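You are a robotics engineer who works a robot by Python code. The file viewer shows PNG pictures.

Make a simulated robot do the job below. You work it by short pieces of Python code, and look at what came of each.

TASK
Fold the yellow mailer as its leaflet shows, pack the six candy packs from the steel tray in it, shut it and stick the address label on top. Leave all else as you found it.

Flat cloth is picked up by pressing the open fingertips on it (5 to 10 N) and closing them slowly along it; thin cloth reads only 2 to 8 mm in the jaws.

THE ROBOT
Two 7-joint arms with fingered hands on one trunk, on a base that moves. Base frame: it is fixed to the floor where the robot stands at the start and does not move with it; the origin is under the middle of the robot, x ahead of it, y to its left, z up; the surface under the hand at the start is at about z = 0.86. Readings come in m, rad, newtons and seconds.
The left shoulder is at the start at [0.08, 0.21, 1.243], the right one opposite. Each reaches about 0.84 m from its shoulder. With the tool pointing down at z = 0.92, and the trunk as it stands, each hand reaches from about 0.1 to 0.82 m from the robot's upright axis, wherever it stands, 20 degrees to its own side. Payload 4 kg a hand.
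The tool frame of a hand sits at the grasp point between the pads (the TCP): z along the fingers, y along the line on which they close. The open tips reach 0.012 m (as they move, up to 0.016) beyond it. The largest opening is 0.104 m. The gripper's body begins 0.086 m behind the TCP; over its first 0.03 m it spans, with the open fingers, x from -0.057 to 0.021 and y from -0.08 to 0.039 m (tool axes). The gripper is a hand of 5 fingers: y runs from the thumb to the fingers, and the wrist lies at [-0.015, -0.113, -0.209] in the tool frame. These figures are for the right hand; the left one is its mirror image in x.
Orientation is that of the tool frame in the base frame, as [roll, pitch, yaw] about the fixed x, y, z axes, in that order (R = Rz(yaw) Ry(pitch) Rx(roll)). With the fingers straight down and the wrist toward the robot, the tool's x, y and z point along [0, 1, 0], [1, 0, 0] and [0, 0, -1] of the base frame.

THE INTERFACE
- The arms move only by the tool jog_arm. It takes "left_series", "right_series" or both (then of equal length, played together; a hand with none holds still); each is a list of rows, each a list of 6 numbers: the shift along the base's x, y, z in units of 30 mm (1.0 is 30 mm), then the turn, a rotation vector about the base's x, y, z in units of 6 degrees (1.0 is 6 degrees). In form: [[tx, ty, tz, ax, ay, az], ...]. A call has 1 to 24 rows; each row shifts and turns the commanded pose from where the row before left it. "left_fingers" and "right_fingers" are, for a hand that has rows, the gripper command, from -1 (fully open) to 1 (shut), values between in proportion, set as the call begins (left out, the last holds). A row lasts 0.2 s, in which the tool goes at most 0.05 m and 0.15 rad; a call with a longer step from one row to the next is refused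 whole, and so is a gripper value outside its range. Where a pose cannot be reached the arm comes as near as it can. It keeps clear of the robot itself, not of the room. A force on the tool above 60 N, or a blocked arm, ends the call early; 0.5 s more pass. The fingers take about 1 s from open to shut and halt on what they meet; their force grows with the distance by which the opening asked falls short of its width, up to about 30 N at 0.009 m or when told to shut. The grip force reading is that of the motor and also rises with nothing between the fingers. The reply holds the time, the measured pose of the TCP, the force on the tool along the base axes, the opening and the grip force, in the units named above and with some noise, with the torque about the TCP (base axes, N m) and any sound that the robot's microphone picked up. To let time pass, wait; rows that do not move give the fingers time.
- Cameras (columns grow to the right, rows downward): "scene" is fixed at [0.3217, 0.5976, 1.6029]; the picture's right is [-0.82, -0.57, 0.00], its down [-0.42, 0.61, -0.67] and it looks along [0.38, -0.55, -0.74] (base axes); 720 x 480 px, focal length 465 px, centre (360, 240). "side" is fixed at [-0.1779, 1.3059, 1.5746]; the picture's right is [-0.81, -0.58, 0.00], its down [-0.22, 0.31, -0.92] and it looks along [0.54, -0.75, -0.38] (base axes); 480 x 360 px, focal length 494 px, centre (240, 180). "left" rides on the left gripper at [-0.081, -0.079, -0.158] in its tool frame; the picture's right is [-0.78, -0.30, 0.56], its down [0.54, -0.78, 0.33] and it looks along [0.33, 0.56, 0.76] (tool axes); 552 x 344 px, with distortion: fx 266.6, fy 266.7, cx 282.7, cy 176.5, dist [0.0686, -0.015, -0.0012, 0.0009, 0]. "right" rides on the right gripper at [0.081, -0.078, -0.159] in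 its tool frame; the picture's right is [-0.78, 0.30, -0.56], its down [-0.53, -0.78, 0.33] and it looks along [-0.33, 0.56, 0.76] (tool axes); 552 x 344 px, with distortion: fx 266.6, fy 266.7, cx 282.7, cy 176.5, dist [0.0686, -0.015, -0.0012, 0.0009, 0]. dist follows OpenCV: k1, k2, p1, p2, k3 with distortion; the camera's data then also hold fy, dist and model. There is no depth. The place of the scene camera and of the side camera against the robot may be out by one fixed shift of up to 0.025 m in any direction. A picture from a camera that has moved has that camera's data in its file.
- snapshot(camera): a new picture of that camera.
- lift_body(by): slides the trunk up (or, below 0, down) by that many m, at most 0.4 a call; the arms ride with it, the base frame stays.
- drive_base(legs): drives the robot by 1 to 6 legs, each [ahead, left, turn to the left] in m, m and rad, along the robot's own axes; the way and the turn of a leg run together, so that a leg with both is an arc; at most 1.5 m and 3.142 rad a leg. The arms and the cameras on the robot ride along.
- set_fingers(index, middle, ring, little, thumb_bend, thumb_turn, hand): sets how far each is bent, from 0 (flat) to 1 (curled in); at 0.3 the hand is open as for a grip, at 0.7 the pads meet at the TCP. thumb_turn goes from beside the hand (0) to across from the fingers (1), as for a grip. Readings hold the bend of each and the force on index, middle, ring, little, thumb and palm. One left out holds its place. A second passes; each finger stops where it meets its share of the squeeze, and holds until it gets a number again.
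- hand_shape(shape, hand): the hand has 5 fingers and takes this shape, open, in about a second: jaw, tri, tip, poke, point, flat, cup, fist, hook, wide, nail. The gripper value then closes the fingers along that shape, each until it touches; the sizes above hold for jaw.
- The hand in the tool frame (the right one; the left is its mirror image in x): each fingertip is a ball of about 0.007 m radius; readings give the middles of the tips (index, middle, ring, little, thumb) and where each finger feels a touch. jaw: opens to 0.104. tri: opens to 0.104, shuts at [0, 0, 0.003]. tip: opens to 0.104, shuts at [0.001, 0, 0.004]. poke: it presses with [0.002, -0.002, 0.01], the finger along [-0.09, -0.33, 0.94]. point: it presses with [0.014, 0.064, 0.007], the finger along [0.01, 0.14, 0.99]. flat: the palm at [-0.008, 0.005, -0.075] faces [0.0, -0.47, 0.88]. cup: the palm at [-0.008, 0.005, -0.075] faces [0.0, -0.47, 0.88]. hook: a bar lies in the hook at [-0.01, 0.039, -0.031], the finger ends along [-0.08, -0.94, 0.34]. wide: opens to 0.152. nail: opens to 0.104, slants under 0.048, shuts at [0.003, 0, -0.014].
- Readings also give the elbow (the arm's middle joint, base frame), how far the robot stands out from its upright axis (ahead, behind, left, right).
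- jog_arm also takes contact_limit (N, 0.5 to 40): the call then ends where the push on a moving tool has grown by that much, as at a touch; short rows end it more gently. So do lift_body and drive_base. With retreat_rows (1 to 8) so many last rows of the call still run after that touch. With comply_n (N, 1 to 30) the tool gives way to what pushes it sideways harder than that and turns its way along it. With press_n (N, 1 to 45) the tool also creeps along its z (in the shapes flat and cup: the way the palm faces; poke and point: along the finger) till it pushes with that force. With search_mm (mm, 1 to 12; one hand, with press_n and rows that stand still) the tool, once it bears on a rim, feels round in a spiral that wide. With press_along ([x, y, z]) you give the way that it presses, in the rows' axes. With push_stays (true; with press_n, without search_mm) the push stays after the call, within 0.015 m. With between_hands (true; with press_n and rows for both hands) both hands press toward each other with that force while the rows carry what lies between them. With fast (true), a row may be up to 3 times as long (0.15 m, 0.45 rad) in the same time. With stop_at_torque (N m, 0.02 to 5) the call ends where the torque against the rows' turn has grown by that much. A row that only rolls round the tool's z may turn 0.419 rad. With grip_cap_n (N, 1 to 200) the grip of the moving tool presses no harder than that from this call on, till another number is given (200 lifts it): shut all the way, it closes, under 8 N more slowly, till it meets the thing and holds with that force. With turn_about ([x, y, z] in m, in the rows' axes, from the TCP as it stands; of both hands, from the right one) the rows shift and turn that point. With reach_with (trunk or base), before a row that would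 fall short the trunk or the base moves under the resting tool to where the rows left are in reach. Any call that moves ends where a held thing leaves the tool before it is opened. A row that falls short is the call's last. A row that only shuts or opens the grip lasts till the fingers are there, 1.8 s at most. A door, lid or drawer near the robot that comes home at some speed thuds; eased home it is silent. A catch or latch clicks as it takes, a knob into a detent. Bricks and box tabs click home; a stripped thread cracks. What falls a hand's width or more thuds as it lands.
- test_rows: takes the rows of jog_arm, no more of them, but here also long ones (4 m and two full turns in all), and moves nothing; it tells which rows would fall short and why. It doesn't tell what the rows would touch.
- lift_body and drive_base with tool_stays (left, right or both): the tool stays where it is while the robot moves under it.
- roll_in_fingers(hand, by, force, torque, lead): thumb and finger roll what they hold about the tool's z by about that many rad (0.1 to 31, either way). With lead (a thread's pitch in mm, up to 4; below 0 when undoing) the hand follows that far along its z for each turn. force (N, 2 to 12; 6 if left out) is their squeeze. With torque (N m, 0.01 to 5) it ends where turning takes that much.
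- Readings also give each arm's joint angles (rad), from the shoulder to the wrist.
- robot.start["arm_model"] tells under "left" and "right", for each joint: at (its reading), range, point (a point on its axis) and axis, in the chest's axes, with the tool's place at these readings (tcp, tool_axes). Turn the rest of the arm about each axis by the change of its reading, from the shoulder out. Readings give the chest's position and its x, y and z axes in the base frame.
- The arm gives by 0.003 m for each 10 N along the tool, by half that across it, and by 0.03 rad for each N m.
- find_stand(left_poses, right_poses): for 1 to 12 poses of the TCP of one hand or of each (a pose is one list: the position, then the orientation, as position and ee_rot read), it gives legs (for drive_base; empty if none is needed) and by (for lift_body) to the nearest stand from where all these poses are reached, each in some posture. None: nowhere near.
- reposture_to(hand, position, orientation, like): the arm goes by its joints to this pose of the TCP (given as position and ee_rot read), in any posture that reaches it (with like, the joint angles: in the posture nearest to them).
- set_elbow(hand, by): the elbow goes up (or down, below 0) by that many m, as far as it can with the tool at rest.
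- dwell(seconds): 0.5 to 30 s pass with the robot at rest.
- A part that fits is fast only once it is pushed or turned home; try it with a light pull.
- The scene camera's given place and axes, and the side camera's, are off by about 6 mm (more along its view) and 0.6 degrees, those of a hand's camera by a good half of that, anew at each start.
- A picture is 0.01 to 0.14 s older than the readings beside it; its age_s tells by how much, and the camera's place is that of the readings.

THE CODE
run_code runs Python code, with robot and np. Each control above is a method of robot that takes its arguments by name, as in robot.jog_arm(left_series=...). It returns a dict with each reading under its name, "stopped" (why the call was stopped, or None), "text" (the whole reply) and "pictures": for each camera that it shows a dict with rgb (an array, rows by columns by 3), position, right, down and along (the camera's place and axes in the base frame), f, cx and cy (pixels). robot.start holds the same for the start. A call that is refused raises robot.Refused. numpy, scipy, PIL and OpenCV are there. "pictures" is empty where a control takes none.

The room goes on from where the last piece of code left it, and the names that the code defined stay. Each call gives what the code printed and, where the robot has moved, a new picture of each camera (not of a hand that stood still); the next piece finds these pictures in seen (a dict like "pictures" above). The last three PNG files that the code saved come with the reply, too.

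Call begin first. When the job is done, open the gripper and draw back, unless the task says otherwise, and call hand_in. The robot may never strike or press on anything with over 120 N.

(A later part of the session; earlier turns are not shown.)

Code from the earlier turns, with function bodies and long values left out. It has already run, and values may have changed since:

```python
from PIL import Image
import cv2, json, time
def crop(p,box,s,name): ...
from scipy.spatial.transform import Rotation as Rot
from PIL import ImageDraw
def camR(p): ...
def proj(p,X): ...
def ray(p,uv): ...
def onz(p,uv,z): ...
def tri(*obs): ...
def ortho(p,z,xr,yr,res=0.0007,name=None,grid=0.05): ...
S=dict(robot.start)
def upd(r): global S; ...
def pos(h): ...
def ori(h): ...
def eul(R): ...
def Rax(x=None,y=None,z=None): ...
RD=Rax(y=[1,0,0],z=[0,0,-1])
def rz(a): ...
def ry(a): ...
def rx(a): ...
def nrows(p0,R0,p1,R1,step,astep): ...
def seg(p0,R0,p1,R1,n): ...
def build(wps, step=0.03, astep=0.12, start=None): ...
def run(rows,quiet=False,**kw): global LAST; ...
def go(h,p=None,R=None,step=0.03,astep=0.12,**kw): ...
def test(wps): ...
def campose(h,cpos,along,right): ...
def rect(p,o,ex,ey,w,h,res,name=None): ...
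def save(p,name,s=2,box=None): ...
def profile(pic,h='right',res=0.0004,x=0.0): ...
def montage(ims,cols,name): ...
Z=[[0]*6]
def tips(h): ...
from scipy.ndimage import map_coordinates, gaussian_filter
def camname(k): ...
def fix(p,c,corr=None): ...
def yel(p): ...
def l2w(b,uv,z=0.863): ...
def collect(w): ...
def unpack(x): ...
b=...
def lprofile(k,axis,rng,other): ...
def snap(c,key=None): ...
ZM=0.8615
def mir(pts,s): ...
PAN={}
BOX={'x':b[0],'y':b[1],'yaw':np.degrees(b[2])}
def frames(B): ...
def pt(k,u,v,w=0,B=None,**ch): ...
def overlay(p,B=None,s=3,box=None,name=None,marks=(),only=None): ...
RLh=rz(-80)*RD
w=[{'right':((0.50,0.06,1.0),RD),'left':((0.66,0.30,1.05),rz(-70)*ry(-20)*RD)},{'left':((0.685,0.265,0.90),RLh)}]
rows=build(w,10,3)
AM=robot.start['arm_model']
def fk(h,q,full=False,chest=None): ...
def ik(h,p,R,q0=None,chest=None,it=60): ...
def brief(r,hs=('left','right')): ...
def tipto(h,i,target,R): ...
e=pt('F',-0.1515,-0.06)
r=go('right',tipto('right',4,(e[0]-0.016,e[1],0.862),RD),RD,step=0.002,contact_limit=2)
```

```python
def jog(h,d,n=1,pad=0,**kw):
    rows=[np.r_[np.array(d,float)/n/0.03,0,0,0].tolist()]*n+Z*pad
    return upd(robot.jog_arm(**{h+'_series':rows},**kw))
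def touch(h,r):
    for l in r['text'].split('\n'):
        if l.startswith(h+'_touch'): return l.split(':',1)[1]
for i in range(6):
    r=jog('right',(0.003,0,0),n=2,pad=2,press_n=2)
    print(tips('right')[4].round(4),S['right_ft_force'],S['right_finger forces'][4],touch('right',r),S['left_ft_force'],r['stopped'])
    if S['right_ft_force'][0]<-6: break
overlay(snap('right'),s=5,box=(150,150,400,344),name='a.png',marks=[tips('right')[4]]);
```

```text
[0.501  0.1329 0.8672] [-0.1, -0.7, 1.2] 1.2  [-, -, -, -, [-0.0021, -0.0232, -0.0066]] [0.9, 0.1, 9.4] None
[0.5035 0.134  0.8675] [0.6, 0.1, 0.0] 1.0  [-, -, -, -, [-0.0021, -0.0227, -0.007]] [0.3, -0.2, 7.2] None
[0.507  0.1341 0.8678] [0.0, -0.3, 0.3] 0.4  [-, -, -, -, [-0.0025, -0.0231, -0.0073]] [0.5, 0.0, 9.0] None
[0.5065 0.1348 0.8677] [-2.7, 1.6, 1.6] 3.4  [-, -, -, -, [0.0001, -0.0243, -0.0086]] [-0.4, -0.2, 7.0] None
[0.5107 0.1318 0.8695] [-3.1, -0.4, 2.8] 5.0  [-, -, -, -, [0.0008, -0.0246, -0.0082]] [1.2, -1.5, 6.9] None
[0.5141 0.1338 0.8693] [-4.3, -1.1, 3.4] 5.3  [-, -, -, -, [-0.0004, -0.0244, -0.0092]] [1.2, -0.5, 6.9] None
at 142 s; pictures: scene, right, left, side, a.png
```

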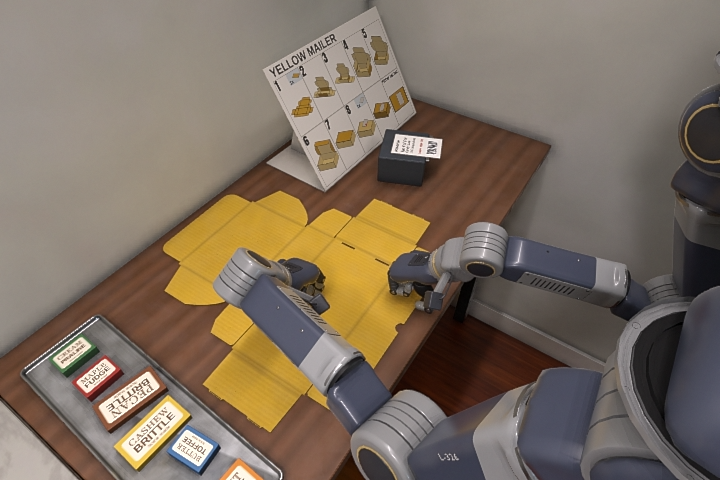

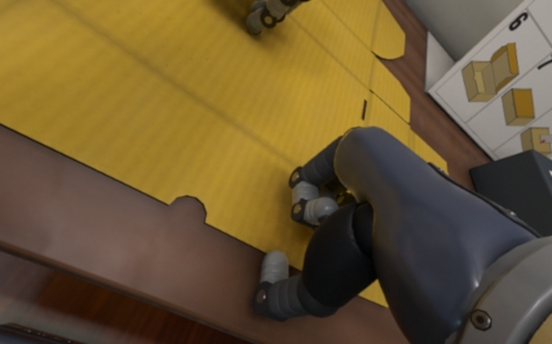

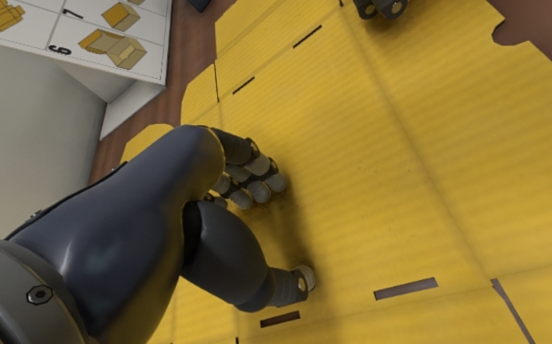

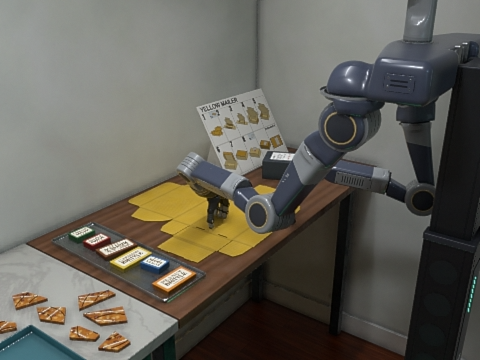

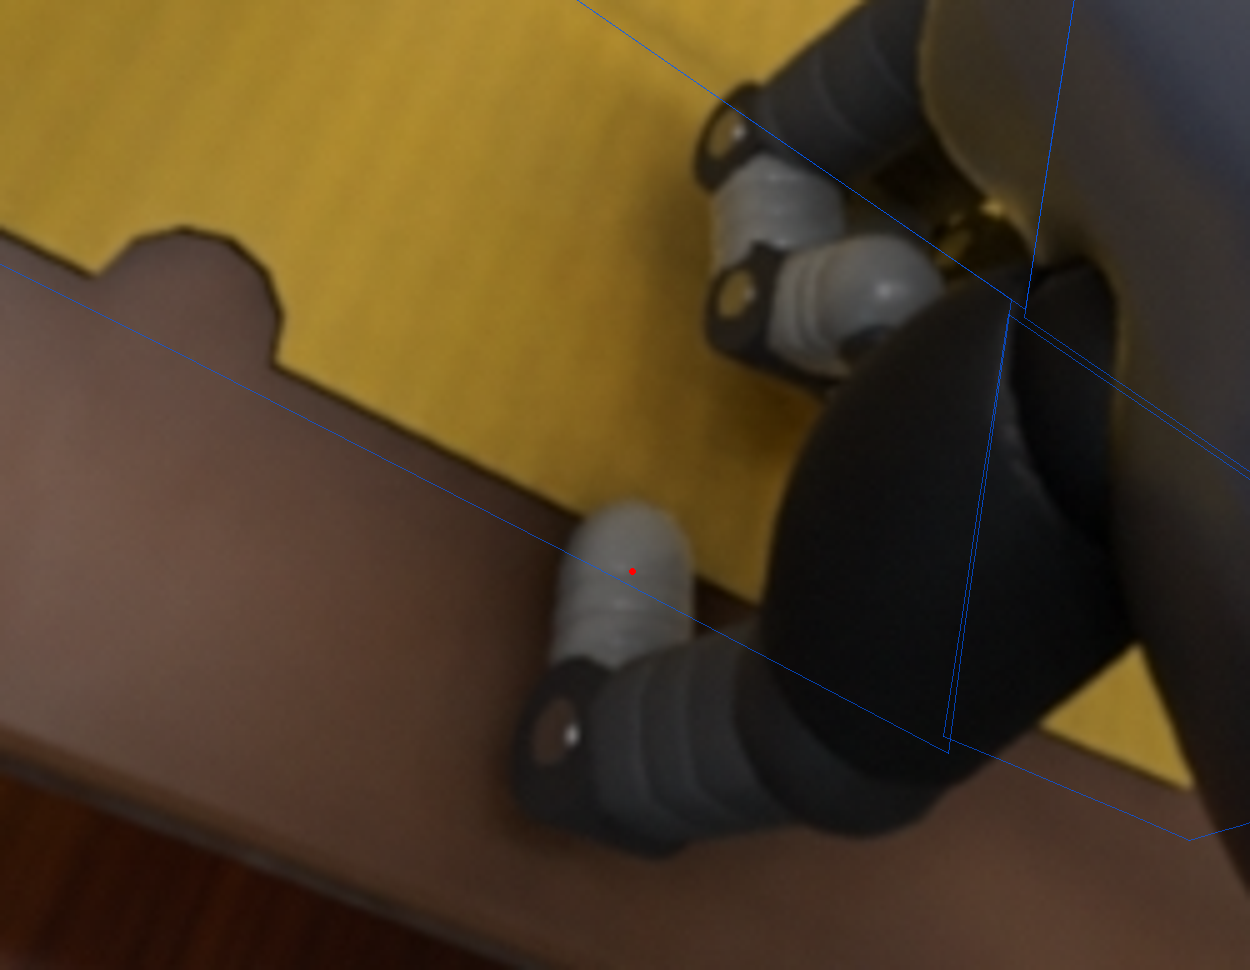

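```python
r=jog('right',(-0.012,0,0.003),n=3)
from matplotlib.path import Path as MPath
```

```text
Traceback (most recent call last):
  File "code22", line 3, in <module>
    from matplotlib.path import Path as MPath
ModuleNotFoundError: No module named 'matplotlib'
at 143 s; pictures: scene, right, side
```

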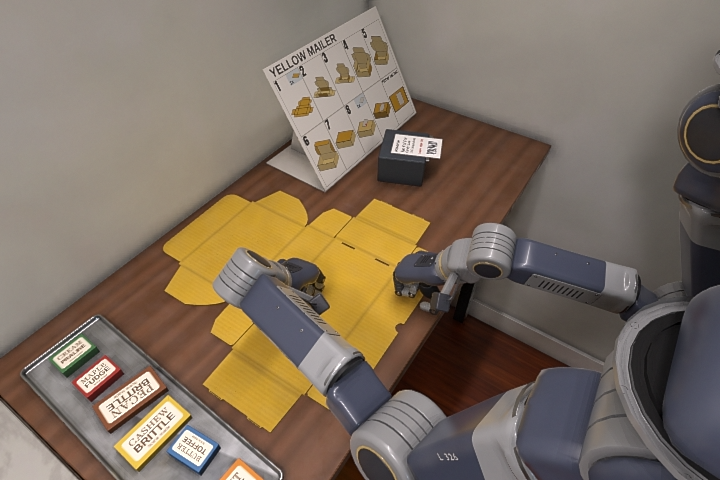

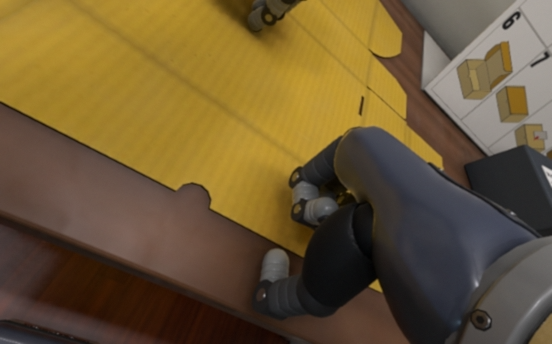

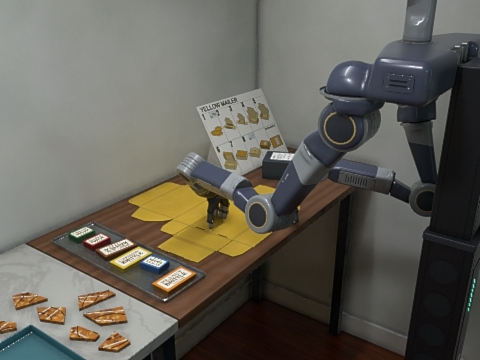

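```python
from scipy.optimize import minimize
SAMP={}
for k,(par,hp,od,poly) in PAN.items():
    pts=[];dirs=[];kind=[]
    pl=np.array(poly)
    for i in range(len(pl)):
        A,Bq=pl[i],pl[(i+1)%len(pl)]; L=np.linalg.norm(Bq-A); e=(Bq-A)/L; m=(A+Bq)/2
        kd='free'
        if par is not None and abs((m-np.array(hp))@np.array(od))<0.001: kd=k
        for k2,(p2,h2,o2,_) in PAN.items():
            if p2==k and abs((m-np.array(h2))@np.array(o2))<0.002: kd=None
        if kd is None: continue
        n=max(1,int(L/0.006))
        for t in (np.arange(n)+0.5)/n: pts.append([*(A+(Bq-A)*t),0]); dirs.append([*e,0]); kind.append(kd)
    if pts: SAMP[k]=(np.array(pts),np.array(dirs),np.array([x=='free' for x in kind]))
HULL={}
for k,(par,hp,od,poly) in PAN.items():
    pl=np.array(poly); e=np.roll(pl,-1,0)-pl; n=np.stack([e[:,1],-e[:,0]],1); n/=np.linalg.norm(n,axis=1)[:,None]
    c=(n*pl).sum(1); sg=np.sign(c-n@pl.mean(0)); HULL[k]=(n*sg[:,None],c*sg)
def occluded(o,X,Fm):
    occ=np.zeros(len(X),bool); D=X-o; L=np.linalg.norm(D,axis=1)
    for k,(Rm,t) in Fm.items():
        ol=Rm.T@(o-t); Dl=D@Rm; s=-ol[2]/np.where(abs(Dl[:,2])<1e-9,1e-9,Dl[:,2]); hit=ol[:2]+Dl[:,:2]*s[:,None]
        n,c=HULL[k]; occ|=(s>0)&((1-s)*L>0.004)&((hit@n.T-c).max(1)<-0.0005)
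    return occ
def gradmaps(p,sig):
    key='_g%.1f'%sig
    if key not in p:
        a=np.asarray(p['rgb'],float); ch=(a[...,1]-a[...,2]); ym=(ch>0.45*a[...,1])&(a[...,1]>35)&(a[...,1]>0.62*a[...,0])
        near=gaussian_filter(ym.astype(float),sig+1.5)>0.08
        f=np.sqrt(np.maximum(ch,0)+8)
        gx=gaussian_filter(f,sig,order=(0,1))*near*sig; gy=gaussian_filter(f,sig,order=(1,0))*near*sig; p[key]=(gx,gy)
    return p[key]
def score(B,pics,sig,only=None):
    Fm=frames(B); X=[];E=[];W=[]
    for k,(pts,dirs,free) in SAMP.items():
        if only and k not in only: continue
        Rm,t=Fm[k]; X.append(pts@Rm.T+t); E.append(dirs@Rm.T); W.append(np.where(free,1,min(1,abs(B[k])/45)))
    X=np.concatenate(X);E=np.concatenate(E);W=np.concatenate(W); tot=0
    for p in pics:
        gx,gy=gradmaps(p,sig); vis=~occluded(np.array(p['position']),X,Fm)
        u=proj(p,X[vis]); te=proj(p,X[vis]+E[vis]*0.001)-u; ln=np.linalg.norm(te,axis=1)+1e-9; te/=ln[:,None]
        c=[u[:,1]-0.5,u[:,0]-0.5]; a=map_coordinates(gx,c,order=1); bb=map_coordinates(gy,c,order=1)
        g=np.maximum(abs(-te[:,1]*a+te[:,0]*bb)-abs(te[:,0]*a+te[:,1]*bb),0)
        tot+=(np.sqrt(g+0.02)-0.1414)@(W[vis]*np.minimum(ln,1.0))
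    return tot
def desc(k):
    out=[k]
    for k2,v in PAN.items():
        if v[0]==k: out+=desc(k2)
    return out
def fit(pics,params,B=None,scan={},sigs=(3,1.5,1.0),verbose=True):
    B=dict(B or BOX)
    for k,rng in scan.items():
        vals=np.arange(*rng); sc=[score(dict(B,**{k:v}),pics,2.0,desc(k) if k in PAN else None) for v in vals]; B[k]=float(vals[np.argmax(sc)])
    un=np.array([0.003 if k in('x','y','dz') else 1.0 if k in('yaw','pitch','roll') else 2.5 for k in params])
    for sig in sigs:
        x0=np.array([B.get(k,0) for k in params],float)
        f=lambda d:-score(dict(B,**dict(zip(params,x0+d*un))),pics,sig)
        s=minimize(f,np.zeros(len(params)),method='Nelder-Mead',options=dict(initial_simplex=np.r_[np.zeros((1,len(params))),np.eye(len(params))*sig/1.5],xatol=0.05,fatol=0.02,maxfev=120*len(params)))
        B.update({k:float(v) for k,v in zip(params,x0+s.x*un)})
    if verbose: print('fit',{k:round(B[k],4 if k in('x','y','dz') else 1) for k in params},'score',round(-s.fun,1))
    return B
def look(cs=('scene','left','right','side')):
    global PICS
    PICS={c:snap(c) for c in cs}; return list(PICS.values())
BOXES={'scene':(140,120,500,450),'side':(120,130,330,290),'left':None,'right':None}
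def show(B=None,name='a.png',only=None,marks=()):
    ims=[]
    for c,p in PICS.items():
        bx=BOXES[c] or (0,0,552,344); ims.append(overlay(p,B,s=min(900/(bx[2]-bx[0]),700/(bx[3]-bx[1])),box=bx,only=only,marks=marks))
    montage(ims,2,name)
t0=time.time(); pics=look(); BOX=fit(pics,['x','y','yaw'],sigs=(5,3,1.5,1)); print(time.time()-t0); show()
```

```text
fit {'x': 0.6684, 'y': 0.197, 'yaw': 1.7} score 271.5
5.797073125839233
at 143 s; pictures: a.png
```

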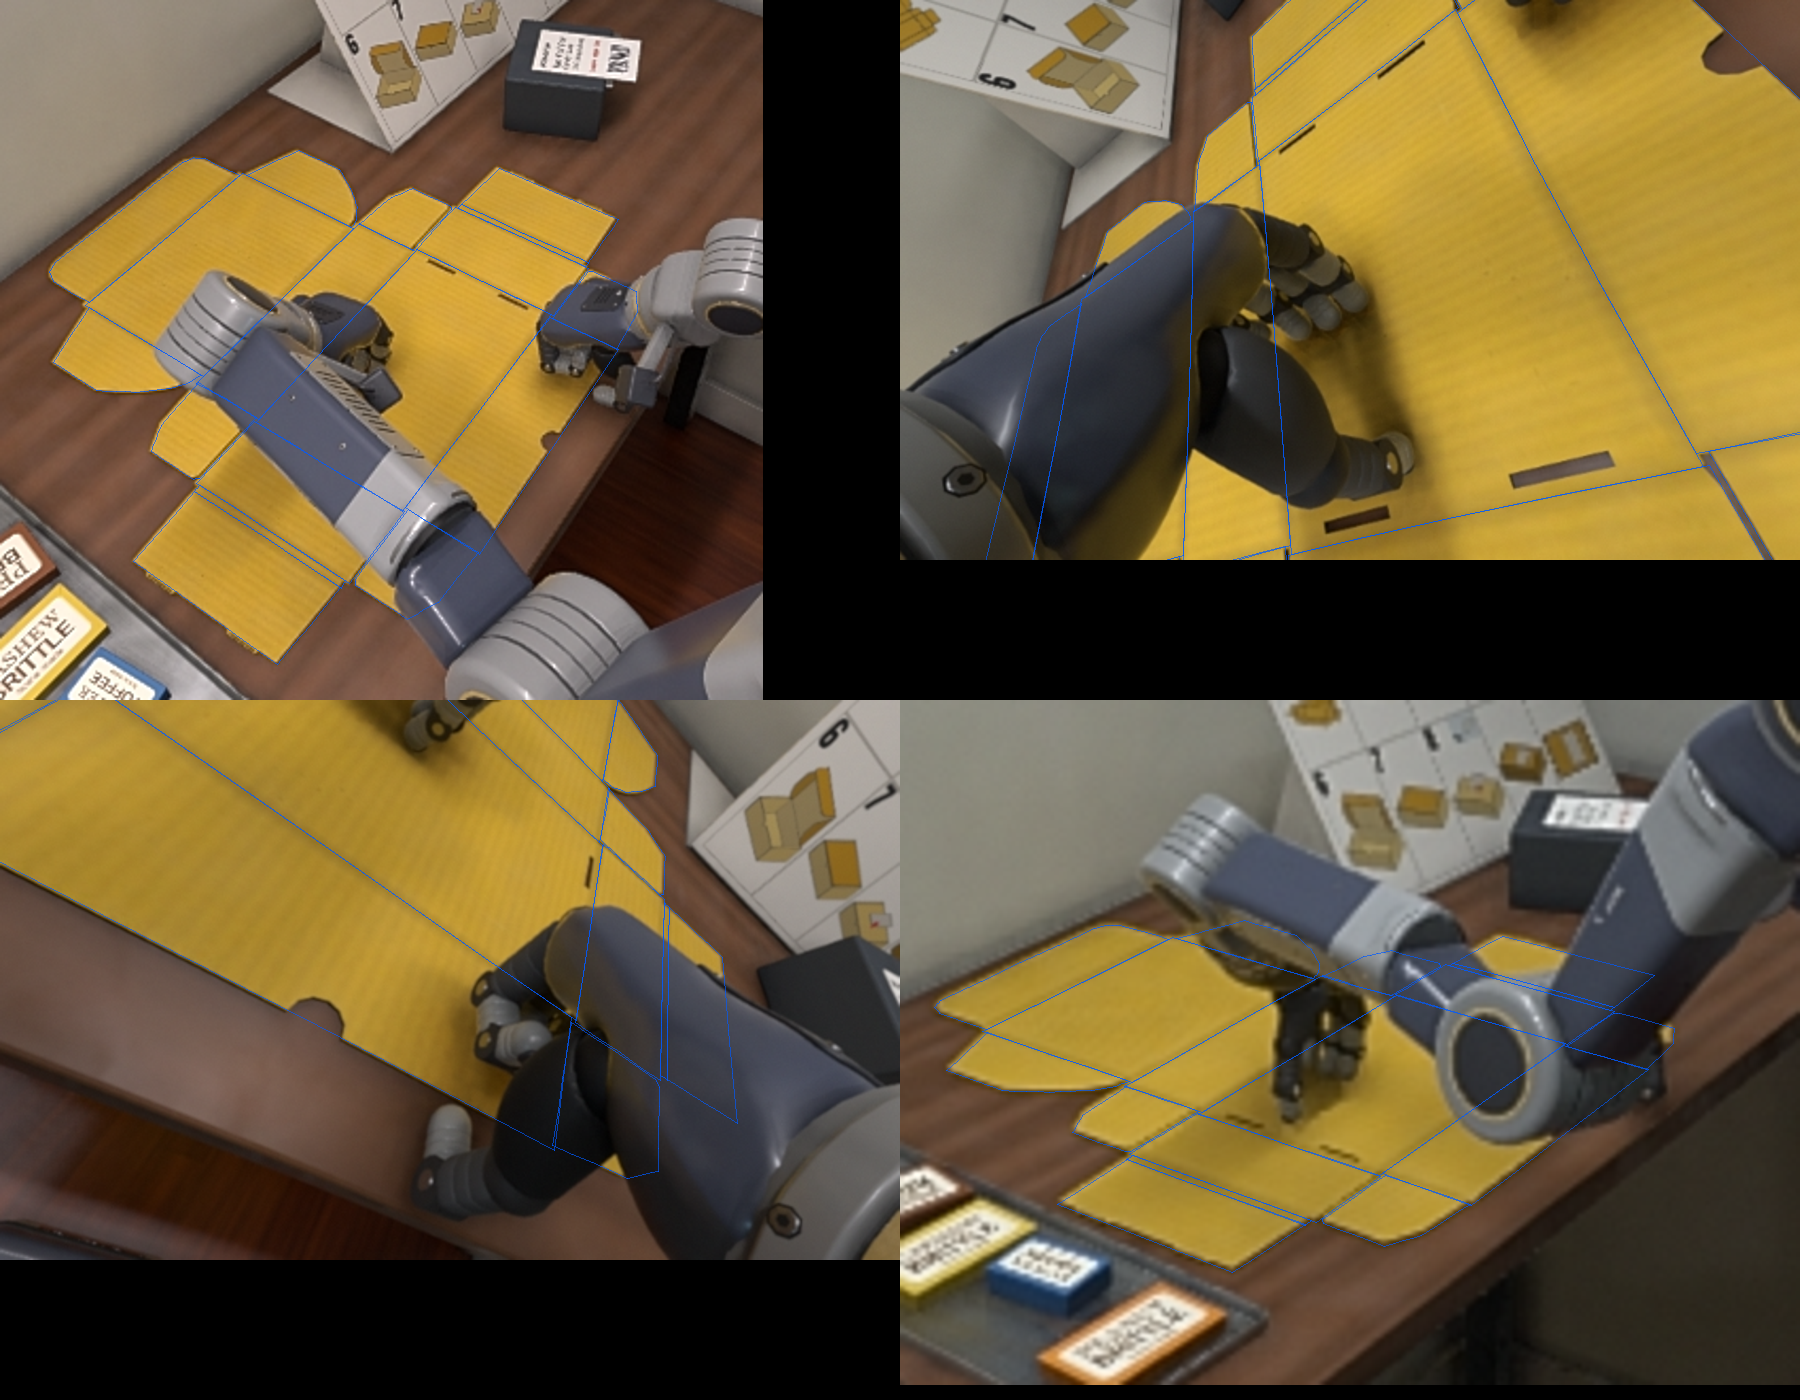

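```python
def show(B=None,name='a.png',only=None,marks=(),cs=None,size=(640,480)):
    ims=[]
    for c,p in PICS.items():
        if cs and c not in cs: continue
        bx=BOXES[c] or (0,0,552,344); ims.append(overlay(p,B,s=min(size[0]/(bx[2]-bx[0]),size[1]/(bx[3]-bx[1])),box=bx,only=only,marks=marks))
    montage(ims,min(2,len(ims)),name)
r=upd(robot.jog_arm(left_series=Z*5,press_n=16,push_stays=True)); brief(r,('left',))
e=pt('F',-0.1515,-0.03); print(e)
r=go('right',tipto('right',4,(e[0]-0.013,e[1],0.874),RD),RD,step=0.01,quiet=True)
r=go('right',tipto('right',4,(e[0]-0.013,e[1],0.862),RD),RD,step=0.002,contact_limit=3,quiet=True)
r=jog('right',(0,0,-0.001),pad=2)
def st(h='right',i=4): print(tips(h)[i].round(4),S[h+'_ft_force'],S[h+'_finger forces'][i],touch(h,r),r['stopped'])
st()
for i in range(8):
    r=jog('right',(0.0015,0,0),n=1,pad=2); st()
    if S['right_ft_force'][0]<-6.5: break
for i in range(5):
    r=jog('right',(0.0007,0,0.002),n=1,pad=2); st()
save(snap('right'),'a.png',4,(150,150,400,344))
```

```text
t 143.9 stopped: None
  left [0.685, 0.261, 0.8746] [179.9, -0.3, 10.2] F [-1.6, 0.4, 17.3] w 0.0581 ff [4.8, 1.8, 0.0, 0.1, 10.4, 0.0] elb [0.38, 0.43, 1.06]
   >> left_touch: [[-0.0103, 0.0391, 0.0111], [0.0074, 0.036, 0.0107], -, -, [-0.0036, -0.0414, 0.0107]]
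[0.51784783 0.16252012 0.8615    ]
t 146.9 stopped: stopped in row 6 (right hand): the force on the tool changed by as much as was asked; the commanded pose now lies on the row's line, as far along as the tool got
  right [0.5345, 0.1605, 0.8523] [-179.7, -0.3, 89.7] F [0.2, -0.8, 0.4] w 0.0337 ff [0.0, 0.0, 0.0, 0.1, 0.8, 0.1] elb [0.16, 0.02, 1.01]
   >> left_touch: [[-0.0095, 0.0388, 0.0108], [0.0068, 0.036, 0.0111], -, -, [-0.0041, -0.0421, 0.0107]]
   >> right_touch: [-, -, -, -, [-0.0014, -0.023, -0.007]]
[0.506  0.1632 0.8671] [-0.4, -0.6, 4.5] 4.7  [-, -, -, -, [-0.0021, -0.0241, -0.0074]] None
[0.5061 0.1631 0.8671] [-0.7, -0.3, 3.4] 3.1  [-, -, -, -, [-0.0023, -0.0227, -0.0074]] None
[0.5062 0.162  0.8678] [-0.5, -0.6, 3.0] 3.5  [-, -, -, -, [-0.0014, -0.0224, -0.0074]] None
[0.5084 0.1629 0.8678] [-1.3, -0.6, 3.5] 3.0  [-, -, -, -, [-0.0018, -0.0228, -0.0076]] None
[0.5099 0.1629 0.8674] [-1.1, 0.1, 3.0] 3.0  [-, -, -, -, [-0.0016, -0.0238, -0.0067]] None
[0.5128 0.1629 0.8676] [0.1, 0.2, 3.3] 3.0  [-, -, -, -, [-0.0014, -0.0234, -0.0076]] None
[0.5129 0.1626 0.8676] [-1.0, -0.3, 3.9] 3.6  [-, -, -, -, [-0.0023, -0.023, -0.0089]] None
[0.5118 0.1634 0.8681] [-5.2, -1.6, 6.5] 8.5  [-, -, -, -, [-0.0009, -0.024, -0.0083]] None
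[0.5122 0.1634 0.8683] [-6.8, 0.1, 6.7] 9.5  [-, -, -, -, [-0.0008, -0.0235, -0.0082]] None
[0.5126 0.1641 0.8676] [-4.6, -0.6, 1.2] 5.7  [-, -, -, -, [0.0003, -0.0242, -0.0082]] None
[0.5164 0.1631 0.8705] [-3.4, -0.4, -1.3] 3.9  [-, -, -, -, [-0.0012, -0.0255, -0.007]] None
[0.5133 0.1626 0.8701] [-4.6, -0.8, -1.8] 4.9  [-, -, -, -, [-0.0011, -0.0249, -0.0056]] None
[0.5133 0.1616 0.8715] [-5.8, -1.1, -1.0] 5.3  [-, -, -, -, [-0.0023, -0.0261, -0.0064]] None
[0.5149 0.1642 0.8743] [-4.9, -1.2, -0.7] 5.2  [-, -, -, -, [-0.0024, -0.0258, -0.0058]] None
at 157 s; pictures: scene, right, side, a.png
```

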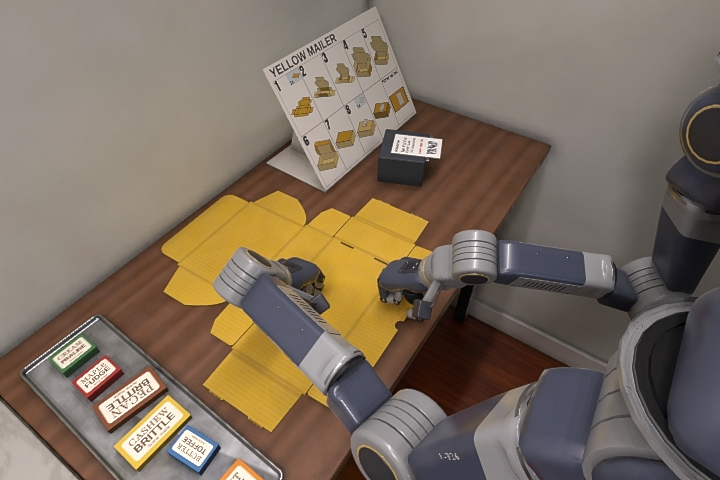

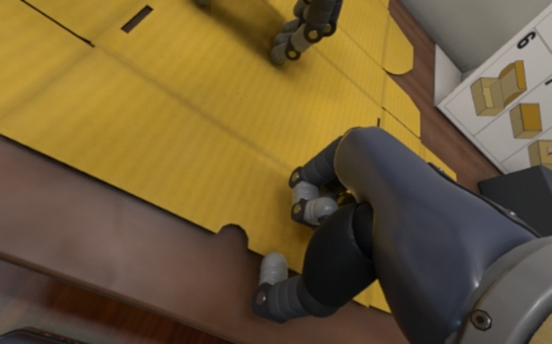

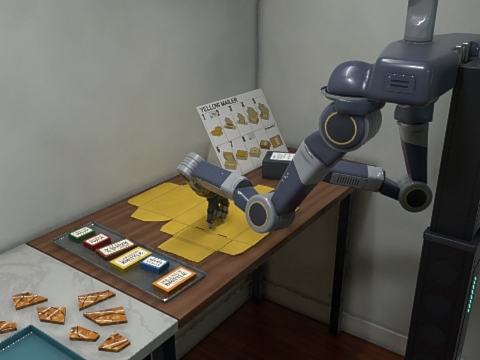

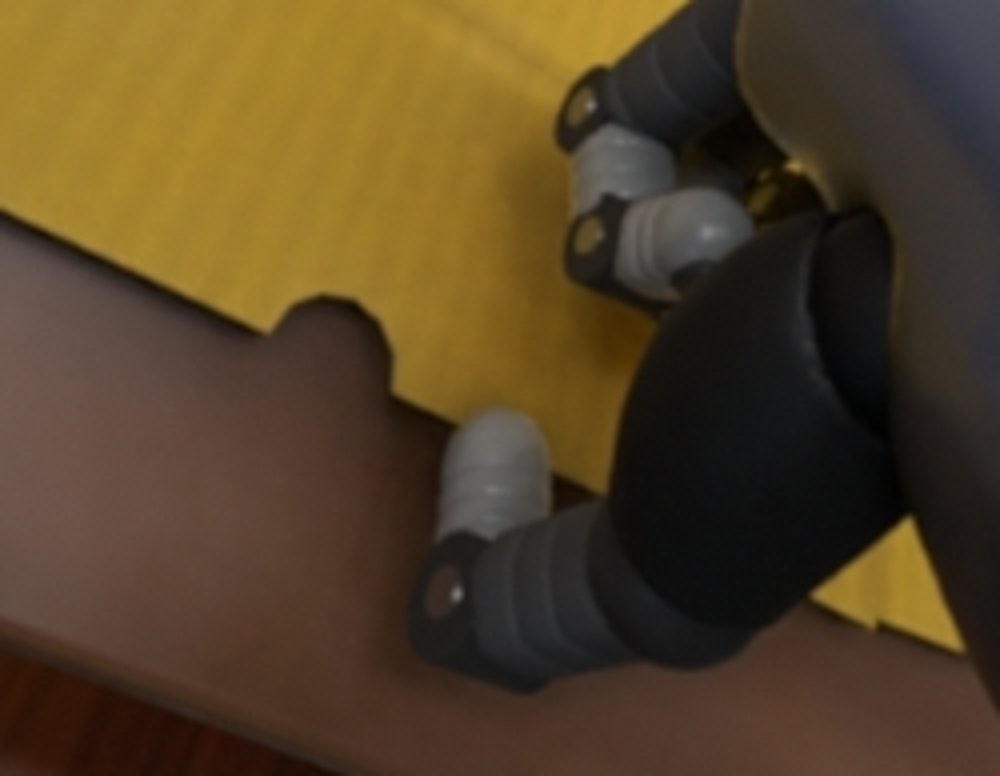

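```python
th0=6
def epos(th): return pt('F',-0.1515,-0.03,F=th)
def jogpath(h,ds,pad=0,**kw):
    rows=[np.r_[np.array(d,float)/0.03,0,0,0].tolist() for d in ds]+Z*pad
    return upd(robot.jog_arm(**{h+'_series':rows},**kw))
for a0 in (6,16,26,36):
    ds=[epos(a+2.5)-epos(a) for a in np.arange(a0,a0+10,2.5)]
    r=jogpath('right',ds,pad=3); print(a0+10,end=' '); st()
pics=look(); BOX=fit(pics,['x','y','yaw','F'],scan={'F':(0,70,2)}); show()
```

```text
16 [0.5211 0.1634 0.8881] [-0.2, -0.6, 0.2] 0.0 None None
26 [0.5268 0.1628 0.8989] [-0.9, 0.6, 0.6] 0.1 None None
36 [0.5345 0.1632 0.911 ] [-0.7, -0.3, 0.8] 0.1 None None
46 [0.5418 0.1636 0.9196] [-0.5, -0.2, -0.3] 0.1 None None
fit {'x': 0.6717, 'y': 0.1974, 'yaw': 2.5, 'F': 1.1} score 277.2
at 163 s; pictures: scene, right, side, a.png
```

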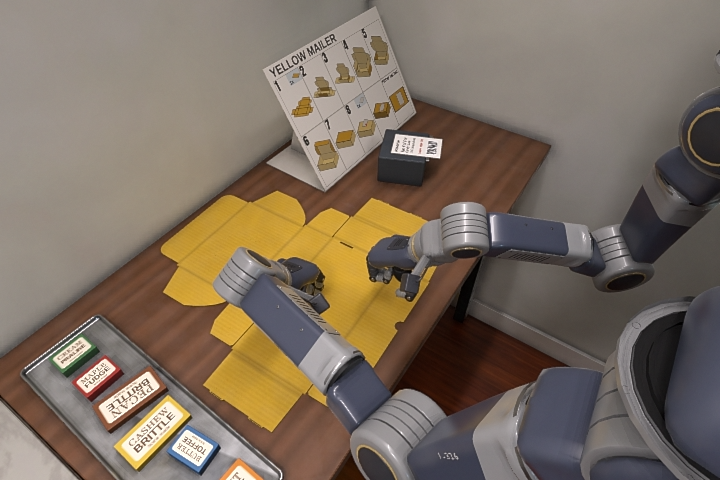

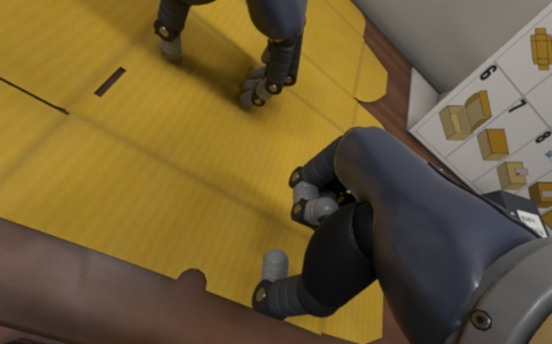

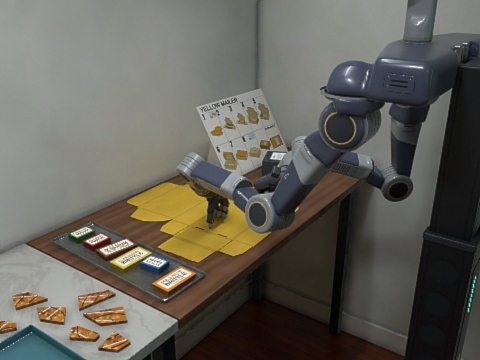

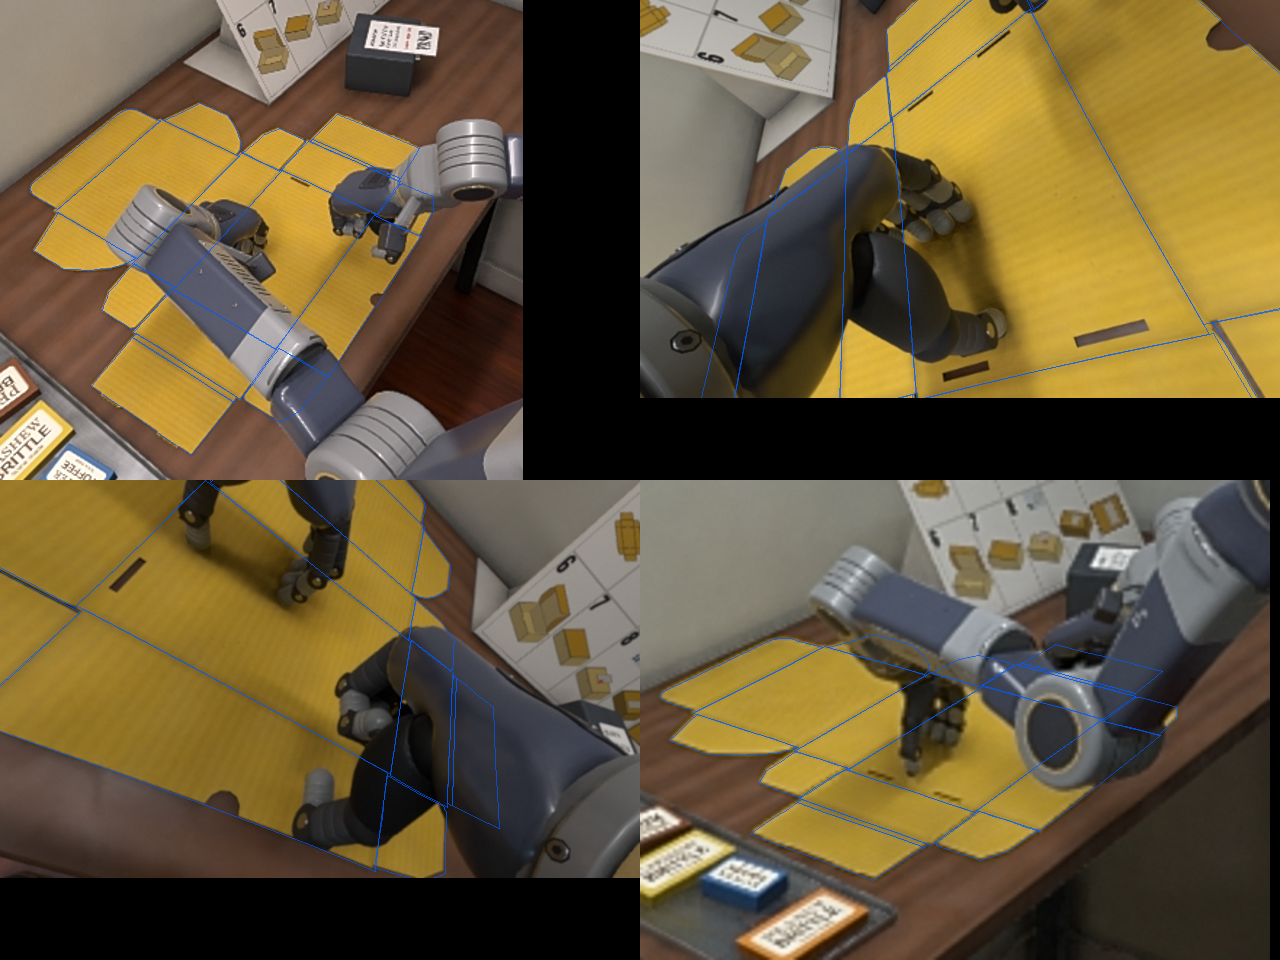

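```python
from scipy.optimize import brentq
FM=[((0.008,0.027,-0.080),(0.046,0.026,0.017)),((-0.011,0.031,-0.083),(0.05,0.029,0.018)),((-0.029,0.027,-0.083),(0.048,0.028,0.018)),((-0.046,0.018,-0.083),(0.038,0.022,0.016))]
def chain(m,t,L,c,out):
    m=np.array(m);t=np.array(t); D=np.linalg.norm(t-m); e=(t-m)/D; o=np.array(out,float); o-=e*(o@e); o/=np.linalg.norm(o)
    def J(a):
        an=np.array([0,-a*c[0],-a*(c[0]+c[1])]); return np.cumsum(np.array(L)*np.exp(1j*an))
    a=0 if D>=sum(L) else (brentq(lambda a:abs(J(a)[-1])-D,0,2.0) if abs(J(2.0)[-1])<D else 2.0)
    j=J(a); j=j*D/j[-1]; return [m]+[m+e*z.real+o*z.imag for z in j]
def handmodel(ft,h):
    sg=np.array([1 if h=='right' else -1,1,1]); ft=np.array(ft)*sg; out=[]
    def cap(a,b_,r0,r1,nm):
        n=max(2,int(np.linalg.norm(np.array(b_)-a)/(0.6*min(r0,r1)))+1)
        for s in np.linspace(0,1,n): out.append((*(np.array(a)*(1-s)+np.array(b_)*s),r0*(1-s)+r1*s,nm))
    for i,(m,L) in enumerate(FM):
        d=ft[i]-m; j=chain(m,ft[i],L,(1,0.6),(0,d[2],-d[1])); nm='imrl'[i]
        cap(j[0],j[1],0.0095,0.009,nm+'P');cap(j[1],j[2],0.0085,0.008,nm+'M');cap(j[2],j[3],0.0075,0.007,nm+'D')
    m=np.array((0.012,-0.025,-0.098)); j=chain(m,ft[4],(0.048,0.037,0.021),(0.3,1),(m+ft[4])/2-np.array([-0.01,0.03,-0.06]))
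    cap(j[0],j[1],0.014,0.012,'tP');cap(j[1],j[2],0.01,0.009,'tM');cap(j[2],j[3],0.008,0.0075,'tD')
    for x in (-0.044,-0.026,-0.008,0.009): cap((x,0.024,-0.085),(x*0.75-0.004,-0.038,-0.118),0.014,0.019,'palm')
    cap((-0.015,-0.06,-0.142),(-0.015,-0.113,-0.209),0.034,0.052,'wrist')
    cap((0.0,-0.085,-0.17),(0.07,-0.085,-0.17),0.012,0.012,'bracket'); out.append((0.086,-0.086,-0.17,0.027,'cam'))
    A=np.array([o[:4] for o in out]); A[:,:3]*=sg; return A,[o[4] for o in out]
def handw(h,p=None,R=None,ft=None):
    A,nm=handmodel(S[h+'_fingertips'] if ft is None else ft,h); p=pos(h) if p is None else np.array(p); R=ori(h) if R is None else R
    return p+R.apply(A[:,:3]),A[:,3],nm
def pdist(X,k,Fm):
    Rm,t=Fm[k]; l=(X-t)@Rm; pl=np.array(PAN[k][3]); n,c=HULL[k]; ins=(l[:,:2]@n.T-c).max(1)<=0
    e=np.roll(pl,-1,0)-pl; dd=l[:,None,:2]-pl[None]; s=np.clip((dd*e).sum(2)/(e*e).sum(1),0,1); d2=np.linalg.norm(dd-s[...,None]*e,axis=2).min(1); d2[ins]=0
    return np.hypot(d2,l[:,2])-0.0015
def bdist(X,lo,hi):
    d=np.maximum(np.array(lo)-X,X-np.array(hi)); return np.linalg.norm(np.maximum(d,0),axis=1)+np.minimum(d.max(1),0)
ENV={'table':((0.476,-0.5,0.83),(1.06,1.3,0.86)),'tray':((0.52,0.487,0.86),(1.01,0.645,0.875)),'packs':((0.54,0.50,0.86),(0.99,0.62,0.897)),'disp':((0.65,-0.29,0.86),(0.83,-0.125,0.945)),'leaf':((0.86,-0.46,0.86),(1.06,-0.025,1.15)),'wall':((1.06,-1,0),(2,2,2))}
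def clear(h,p=None,R=None,ft=None,B=None,lim=0.012,other=None,arm=True,q0=None):
    X,rad,nm=handw(h,p,R,ft); Fm=frames(B or BOX); res=[]; msg=''
    if arm and p is not None:
        q,err,pts=ik(h,p,R,q0); clear.q=q
        if err>0.002: msg+=f' IK!{err:.3f}'
        lo,hi=np.array(AM[h]['range']).T; mg=np.minimum(q-lo,hi-q)
        if mg.min()<0.12: msg+=f' j{mg.argmin()+1}:{q[mg.argmin()]:.2f}'
        fa=np.linspace(pts[3],pts[5],8); X=np.r_[X,fa]; rad=np.r_[rad,np.full(8,0.055)]; nm=nm+['fore']*8
    for k in PAN:
        d=pdist(X,k,Fm)-rad; i=d.argmin(); res.append((d[i],k,nm[i]))
    for k,(lo,hi) in ENV.items():
        d=bdist(X,lo,hi)-rad; i=d.argmin(); res.append((d[i],k,nm[i]))
    o='left' if h=='right' else 'right'; Y,r2,n2=handw(o) if other is None else handw(o,*other)
    d=np.linalg.norm(X[:,None]-Y[None],axis=2)-rad[:,None]-r2[None]; i,j=np.unravel_index(d.argmin(),d.shape); res.append((d[i,j]-0.02,'other-20:'+n2[j],nm[i]))
    return ' '.join(f'{k}/{n}:{d*1000:.0f}' for d,k,n in sorted(res) if d<lim)+msg
BOX['F']=0
r=go('right',(0.52,0.0,0.97),RD,quiet=True)
r=jog('left',(0,0,0.04),n=3)
upd(robot.hand_shape(shape='wide',hand='left')); upd(robot.dwell(seconds=1)); print(S['left_fingertips'])
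RLw=rz(-85)*RD
r=go('left',(0.675,0.222,0.875),RLw)
r=go('left',(0.675,0.222,0.85),RLw,step=0.002,contact_limit=3,quiet=True)
r=upd(robot.jog_arm(left_series=Z*5,press_n=6)); brief(r,('left',)); print(S['left_fingertips'])
print(clear('left'))
```

```text
[[-0.0062, 0.0837, -0.0152], [0.0115, 0.0829, -0.0129], [0.0282, 0.0841, -0.0172], [0.0468, 0.0788, -0.0385], [-0.0003, -0.0832, -0.0156]]
t 168.9 stopped: None
  left [0.6738, 0.2233, 0.8746] [-179.9, 0.1, 4.8] F [0.5, 0.0, 0.1] w 0.152 ff [0.0, 0.0, 0.0, 0.1, 0.0, 0.1] elb [0.39, 0.42, 1.06]
t 171.9 stopped: stopped in row 13 (left hand): the force on the tool changed by as much as was asked; the commanded pose now lies on the row's line, as far along as the tool got
  left [0.6757, 0.2204, 0.8576] [179.8, 0.1, 4.9] F [0.2, 0.8, 1.0] w 0.152 ff [0.0, 1.2, 0.0, 0.0, 0.1, 0.0] elb [0.39, 0.42, 1.06]
   >> left_touch: [-, [0.0096, 0.0874, -0.0066], -, -, -]
t 173.4 stopped: None
  left [0.6767, 0.2213, 0.8547] [179.4, -0.1, 4.8] F [-0.7, 2.0, 4.8] w 0.152 ff [0.0, 4.3, 0.0, 0.1, 0.7, 0.0] elb [0.39, 0.41, 1.06]
   >> left_touch: [-, [0.0104, 0.0873, -0.0068], -, -, [0.0003, -0.0826, -0.0092]]
[[-0.0062, 0.0837, -0.0152], [0.0114, 0.0845, -0.0138], [0.0282, 0.0841, -0.0172], [0.0468, 0.0788, -0.0385], [-0.0006, -0.0826, -0.0162]]
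base/mD:-1 table/mD:2 SL/tD:10
at 173 s; pictures: scene, right, left, side
```

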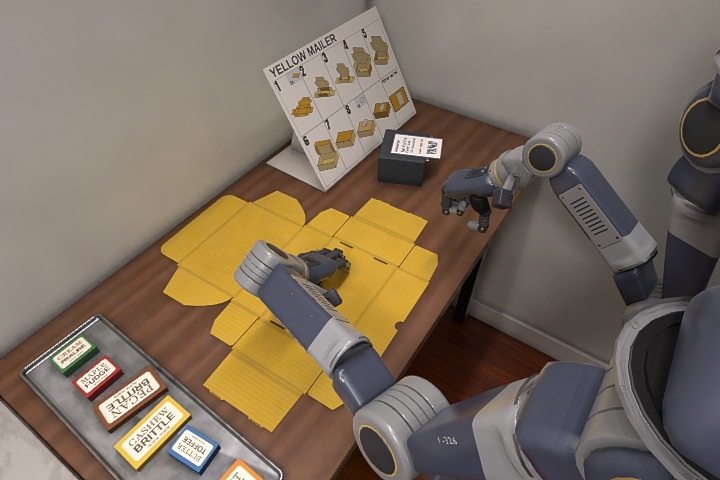

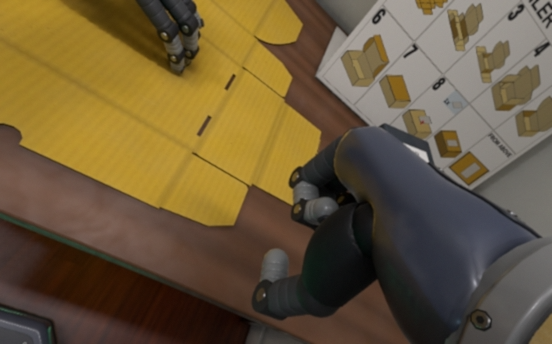

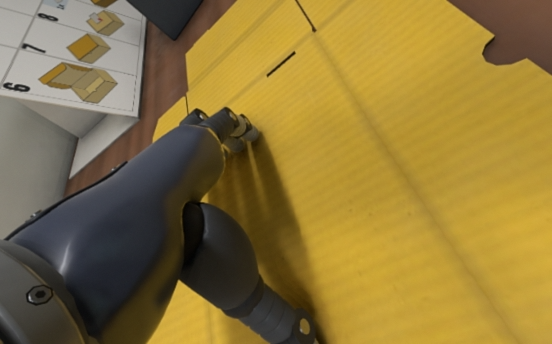

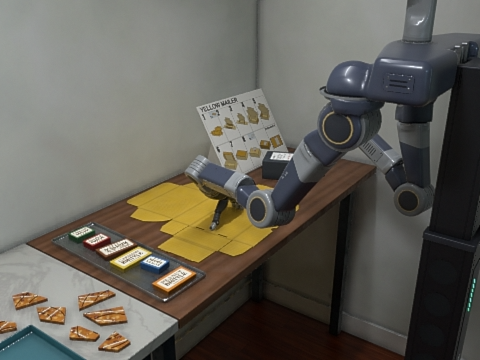

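```python
rows=[np.r_[np.array([-0.085,-0.010,0])/20/0.03,0,0,-2.5/20/6].tolist()]*20+Z*2
r=upd(robot.jog_arm(left_series=rows,press_n=7)); brief(r,('left',))
r=upd(robot.drive_base(legs=[[-0.07,0,0]],tool_stays='both')); brief(r); print(S['robot x, y, heading'])
BOX.update(x=BOX['x']-0.085,y=BOX['y']-0.01,yaw=0)
pics=look(); BOX=fit(pics,['x','y','yaw'],sigs=(5,3,1.5,1)); show(cs=('scene','right'))
```

```text
t 178.1 stopped: None
  left [0.5932, 0.2117, 0.8549] [179.1, -0.4, 3.2] F [2.5, 0.2, 7.9] w 0.152 ff [0.0, 5.1, 0.0, 0.0, 2.5, 0.0] elb [0.31, 0.42, 1.02]
   >> left_touch: [-, [0.0097, 0.0887, -0.0068], -, -, [0.0002, -0.0841, -0.0086]]
t 180.5 stopped: None
  left [0.5934, 0.2114, 0.8549] [178.9, -0.2, 3.4] F [1.4, 0.9, 7.3] w 0.1518 ff [0.0, 6.6, 0.0, 0.0, 0.3, 0.0] elb [0.31, 0.42, 1.05]
  right [0.5201, -0.0007, 0.9705] [180.0, -0.1, 90.3] F [0.2, -0.2, 1.0] w 0.0338 ff [0.1, 0.0, 0.0, 0.0, 0.0, 0.2] elb [0.16, -0.04, 1.01]
   >> left_touch: [-, [0.0089, 0.0868, -0.0057], -, -, -]
[0.0595, 0.2049, 0.007]
fit {'x': 0.5957, 'y': 0.1945, 'yaw': 2.6} score 79.5
at 181 s; pictures: scene, left, side, a.png
```

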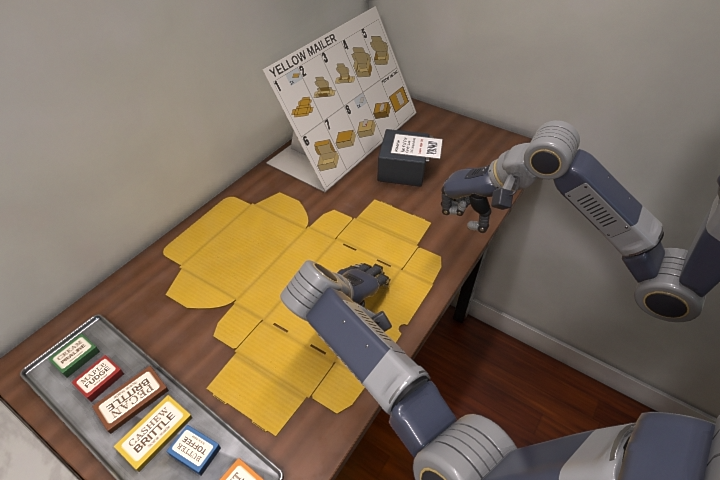

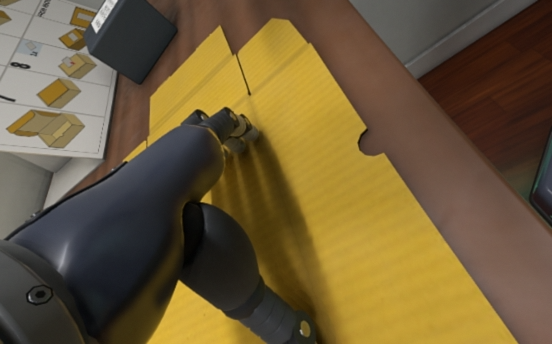

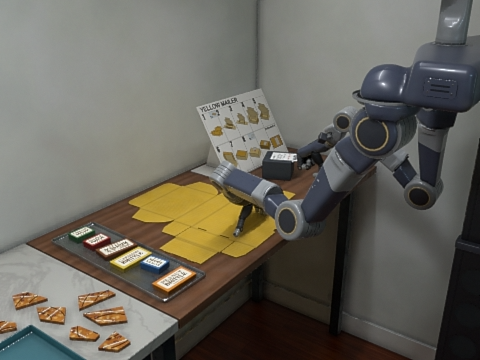

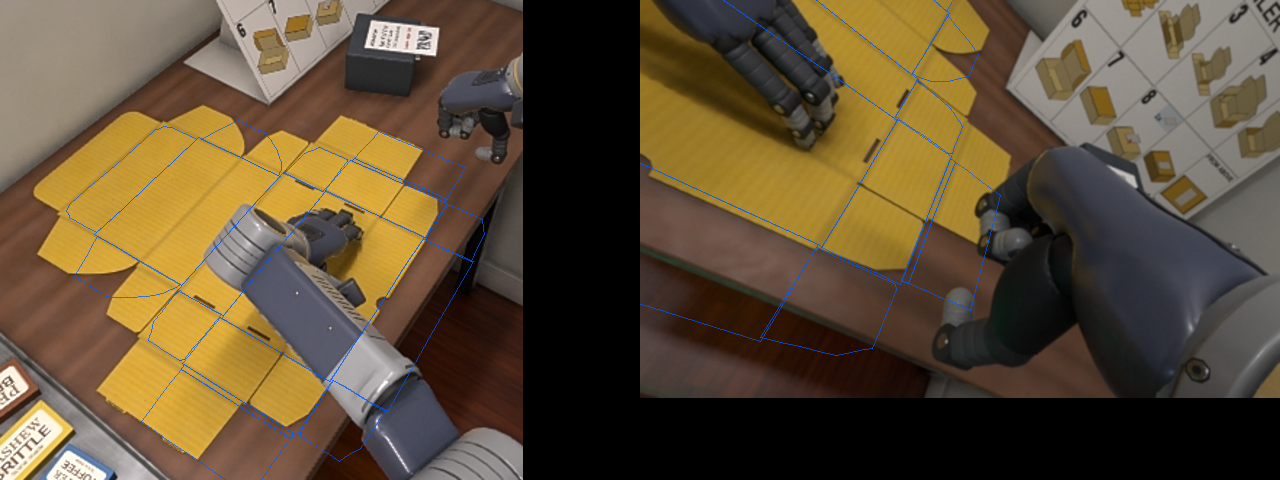

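```python
BOX.update(x=0.668,y=0.195,yaw=2.5); BOX=fit(pics,['x','y','yaw'],sigs=(5,3,1.5,1))
def setf(h,n=2,**k):
    r=upd(robot.set_fingers(hand=h,**k))
    for _ in range(n-1): r=upd(robot.dwell(seconds=1.0))
    return r
r=jog('left',(0,0,0.05),n=3)
setf('left',3,index=0.07,middle=0.0,ring=0.07,little=0.0,thumb_bend=0.3,thumb_turn=0.0); print(S['left_fingertips'])
FLAT_L=np.array(S['left_fingertips'])
RLf=rz(-30)*ry(-3)*RD
tg=pt('base',0.03,0.0); 
p=tipto('left',1,(tg[0],tg[1],0.89),RLf); print(clear('left',p,RLf,lim=0.03))
r=go('left',p+[0,0,0.03],RLf,quiet=True); r=go('left',p-[0,0,0.01],RLf,quiet=True)
r=go('left',p-[0,0,0.03],RLf,step=0.002,contact_limit=3,quiet=True)
r=upd(robot.jog_arm(left_series=Z*5,press_n=6)); brief(r,('left',)); print(S['left_fingertips'])
r=jog('left',(-0.03,-0.003,0),n=8,pad=1,press_n=6); brief(r,('left',))
pics=look(); BOX=fit(pics,['x','y','yaw'],scan={'x':(0.62,0.68,0.002)},sigs=(3,1.5,1)); show(cs=('scene','right'))
```

```text
fit {'x': 0.662, 'y': 0.1971, 'yaw': 2.7} score 351.4
[[-0.0105, 0.0887, -0.016], [0.0106, 0.106, -0.0183], [0.0309, 0.0904, -0.0158], [0.0535, 0.0757, -0.0359], [-0.108, -0.0301, -0.0768]]
base/rD:17 table/rD:20
t 190.1 stopped: stopped in row 7 (left hand): the force on the tool changed by as much as was asked; the commanded pose now lies on the row's line, as far along as the tool got
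  left [0.5971, 0.2413, 0.847] [176.4, -0.1, 60.0] F [0.3, 1.9, 1.9] w 0.1506 ff [2.0, 0.0, 0.5, 0.1, 0.0, 0.0] elb [0.21, 0.42, 1.01]
   >> left_touch: [[-0.0116, 0.0889, -0.0096], -, [0.0317, 0.0898, -0.0101], -, -]
t 191.6 stopped: None
  left [0.5975, 0.2386, 0.8446] [175.8, -0.2, 60.2] F [0.8, 0.4, 4.0] w 0.1507 ff [1.2, 0.0, 3.0, 0.1, 0.0, 0.1] elb [0.21, 0.42, 1.01]
   >> left_touch: [[-0.0115, 0.0895, -0.0113], -, [0.0313, 0.0894, -0.0115], -, -]
[[-0.0113, 0.0904, -0.0173], [0.0106, 0.106, -0.0183], [0.031, 0.0898, -0.0161], [0.0535, 0.0757, -0.0359], [-0.1082, -0.0293, -0.0804]]
t 193.9 stopped: None
  left [0.5683, 0.2374, 0.8447] [175.3, -0.3, 60.4] F [2.1, 1.2, 10.0] w 0.1496 ff [4.3, 0.0, 5.0, 0.0, 0.0, 0.0] elb [0.18, 0.42, 1.01]
   >> left_touch: [[-0.0124, 0.0888, -0.0106], -, [0.0289, 0.089, -0.0101], -, -]
fit {'x': 0.6559, 'y': 0.1958, 'yaw': 2.9} score 349.3
at 194 s; pictures: scene, left, side, a.png
```

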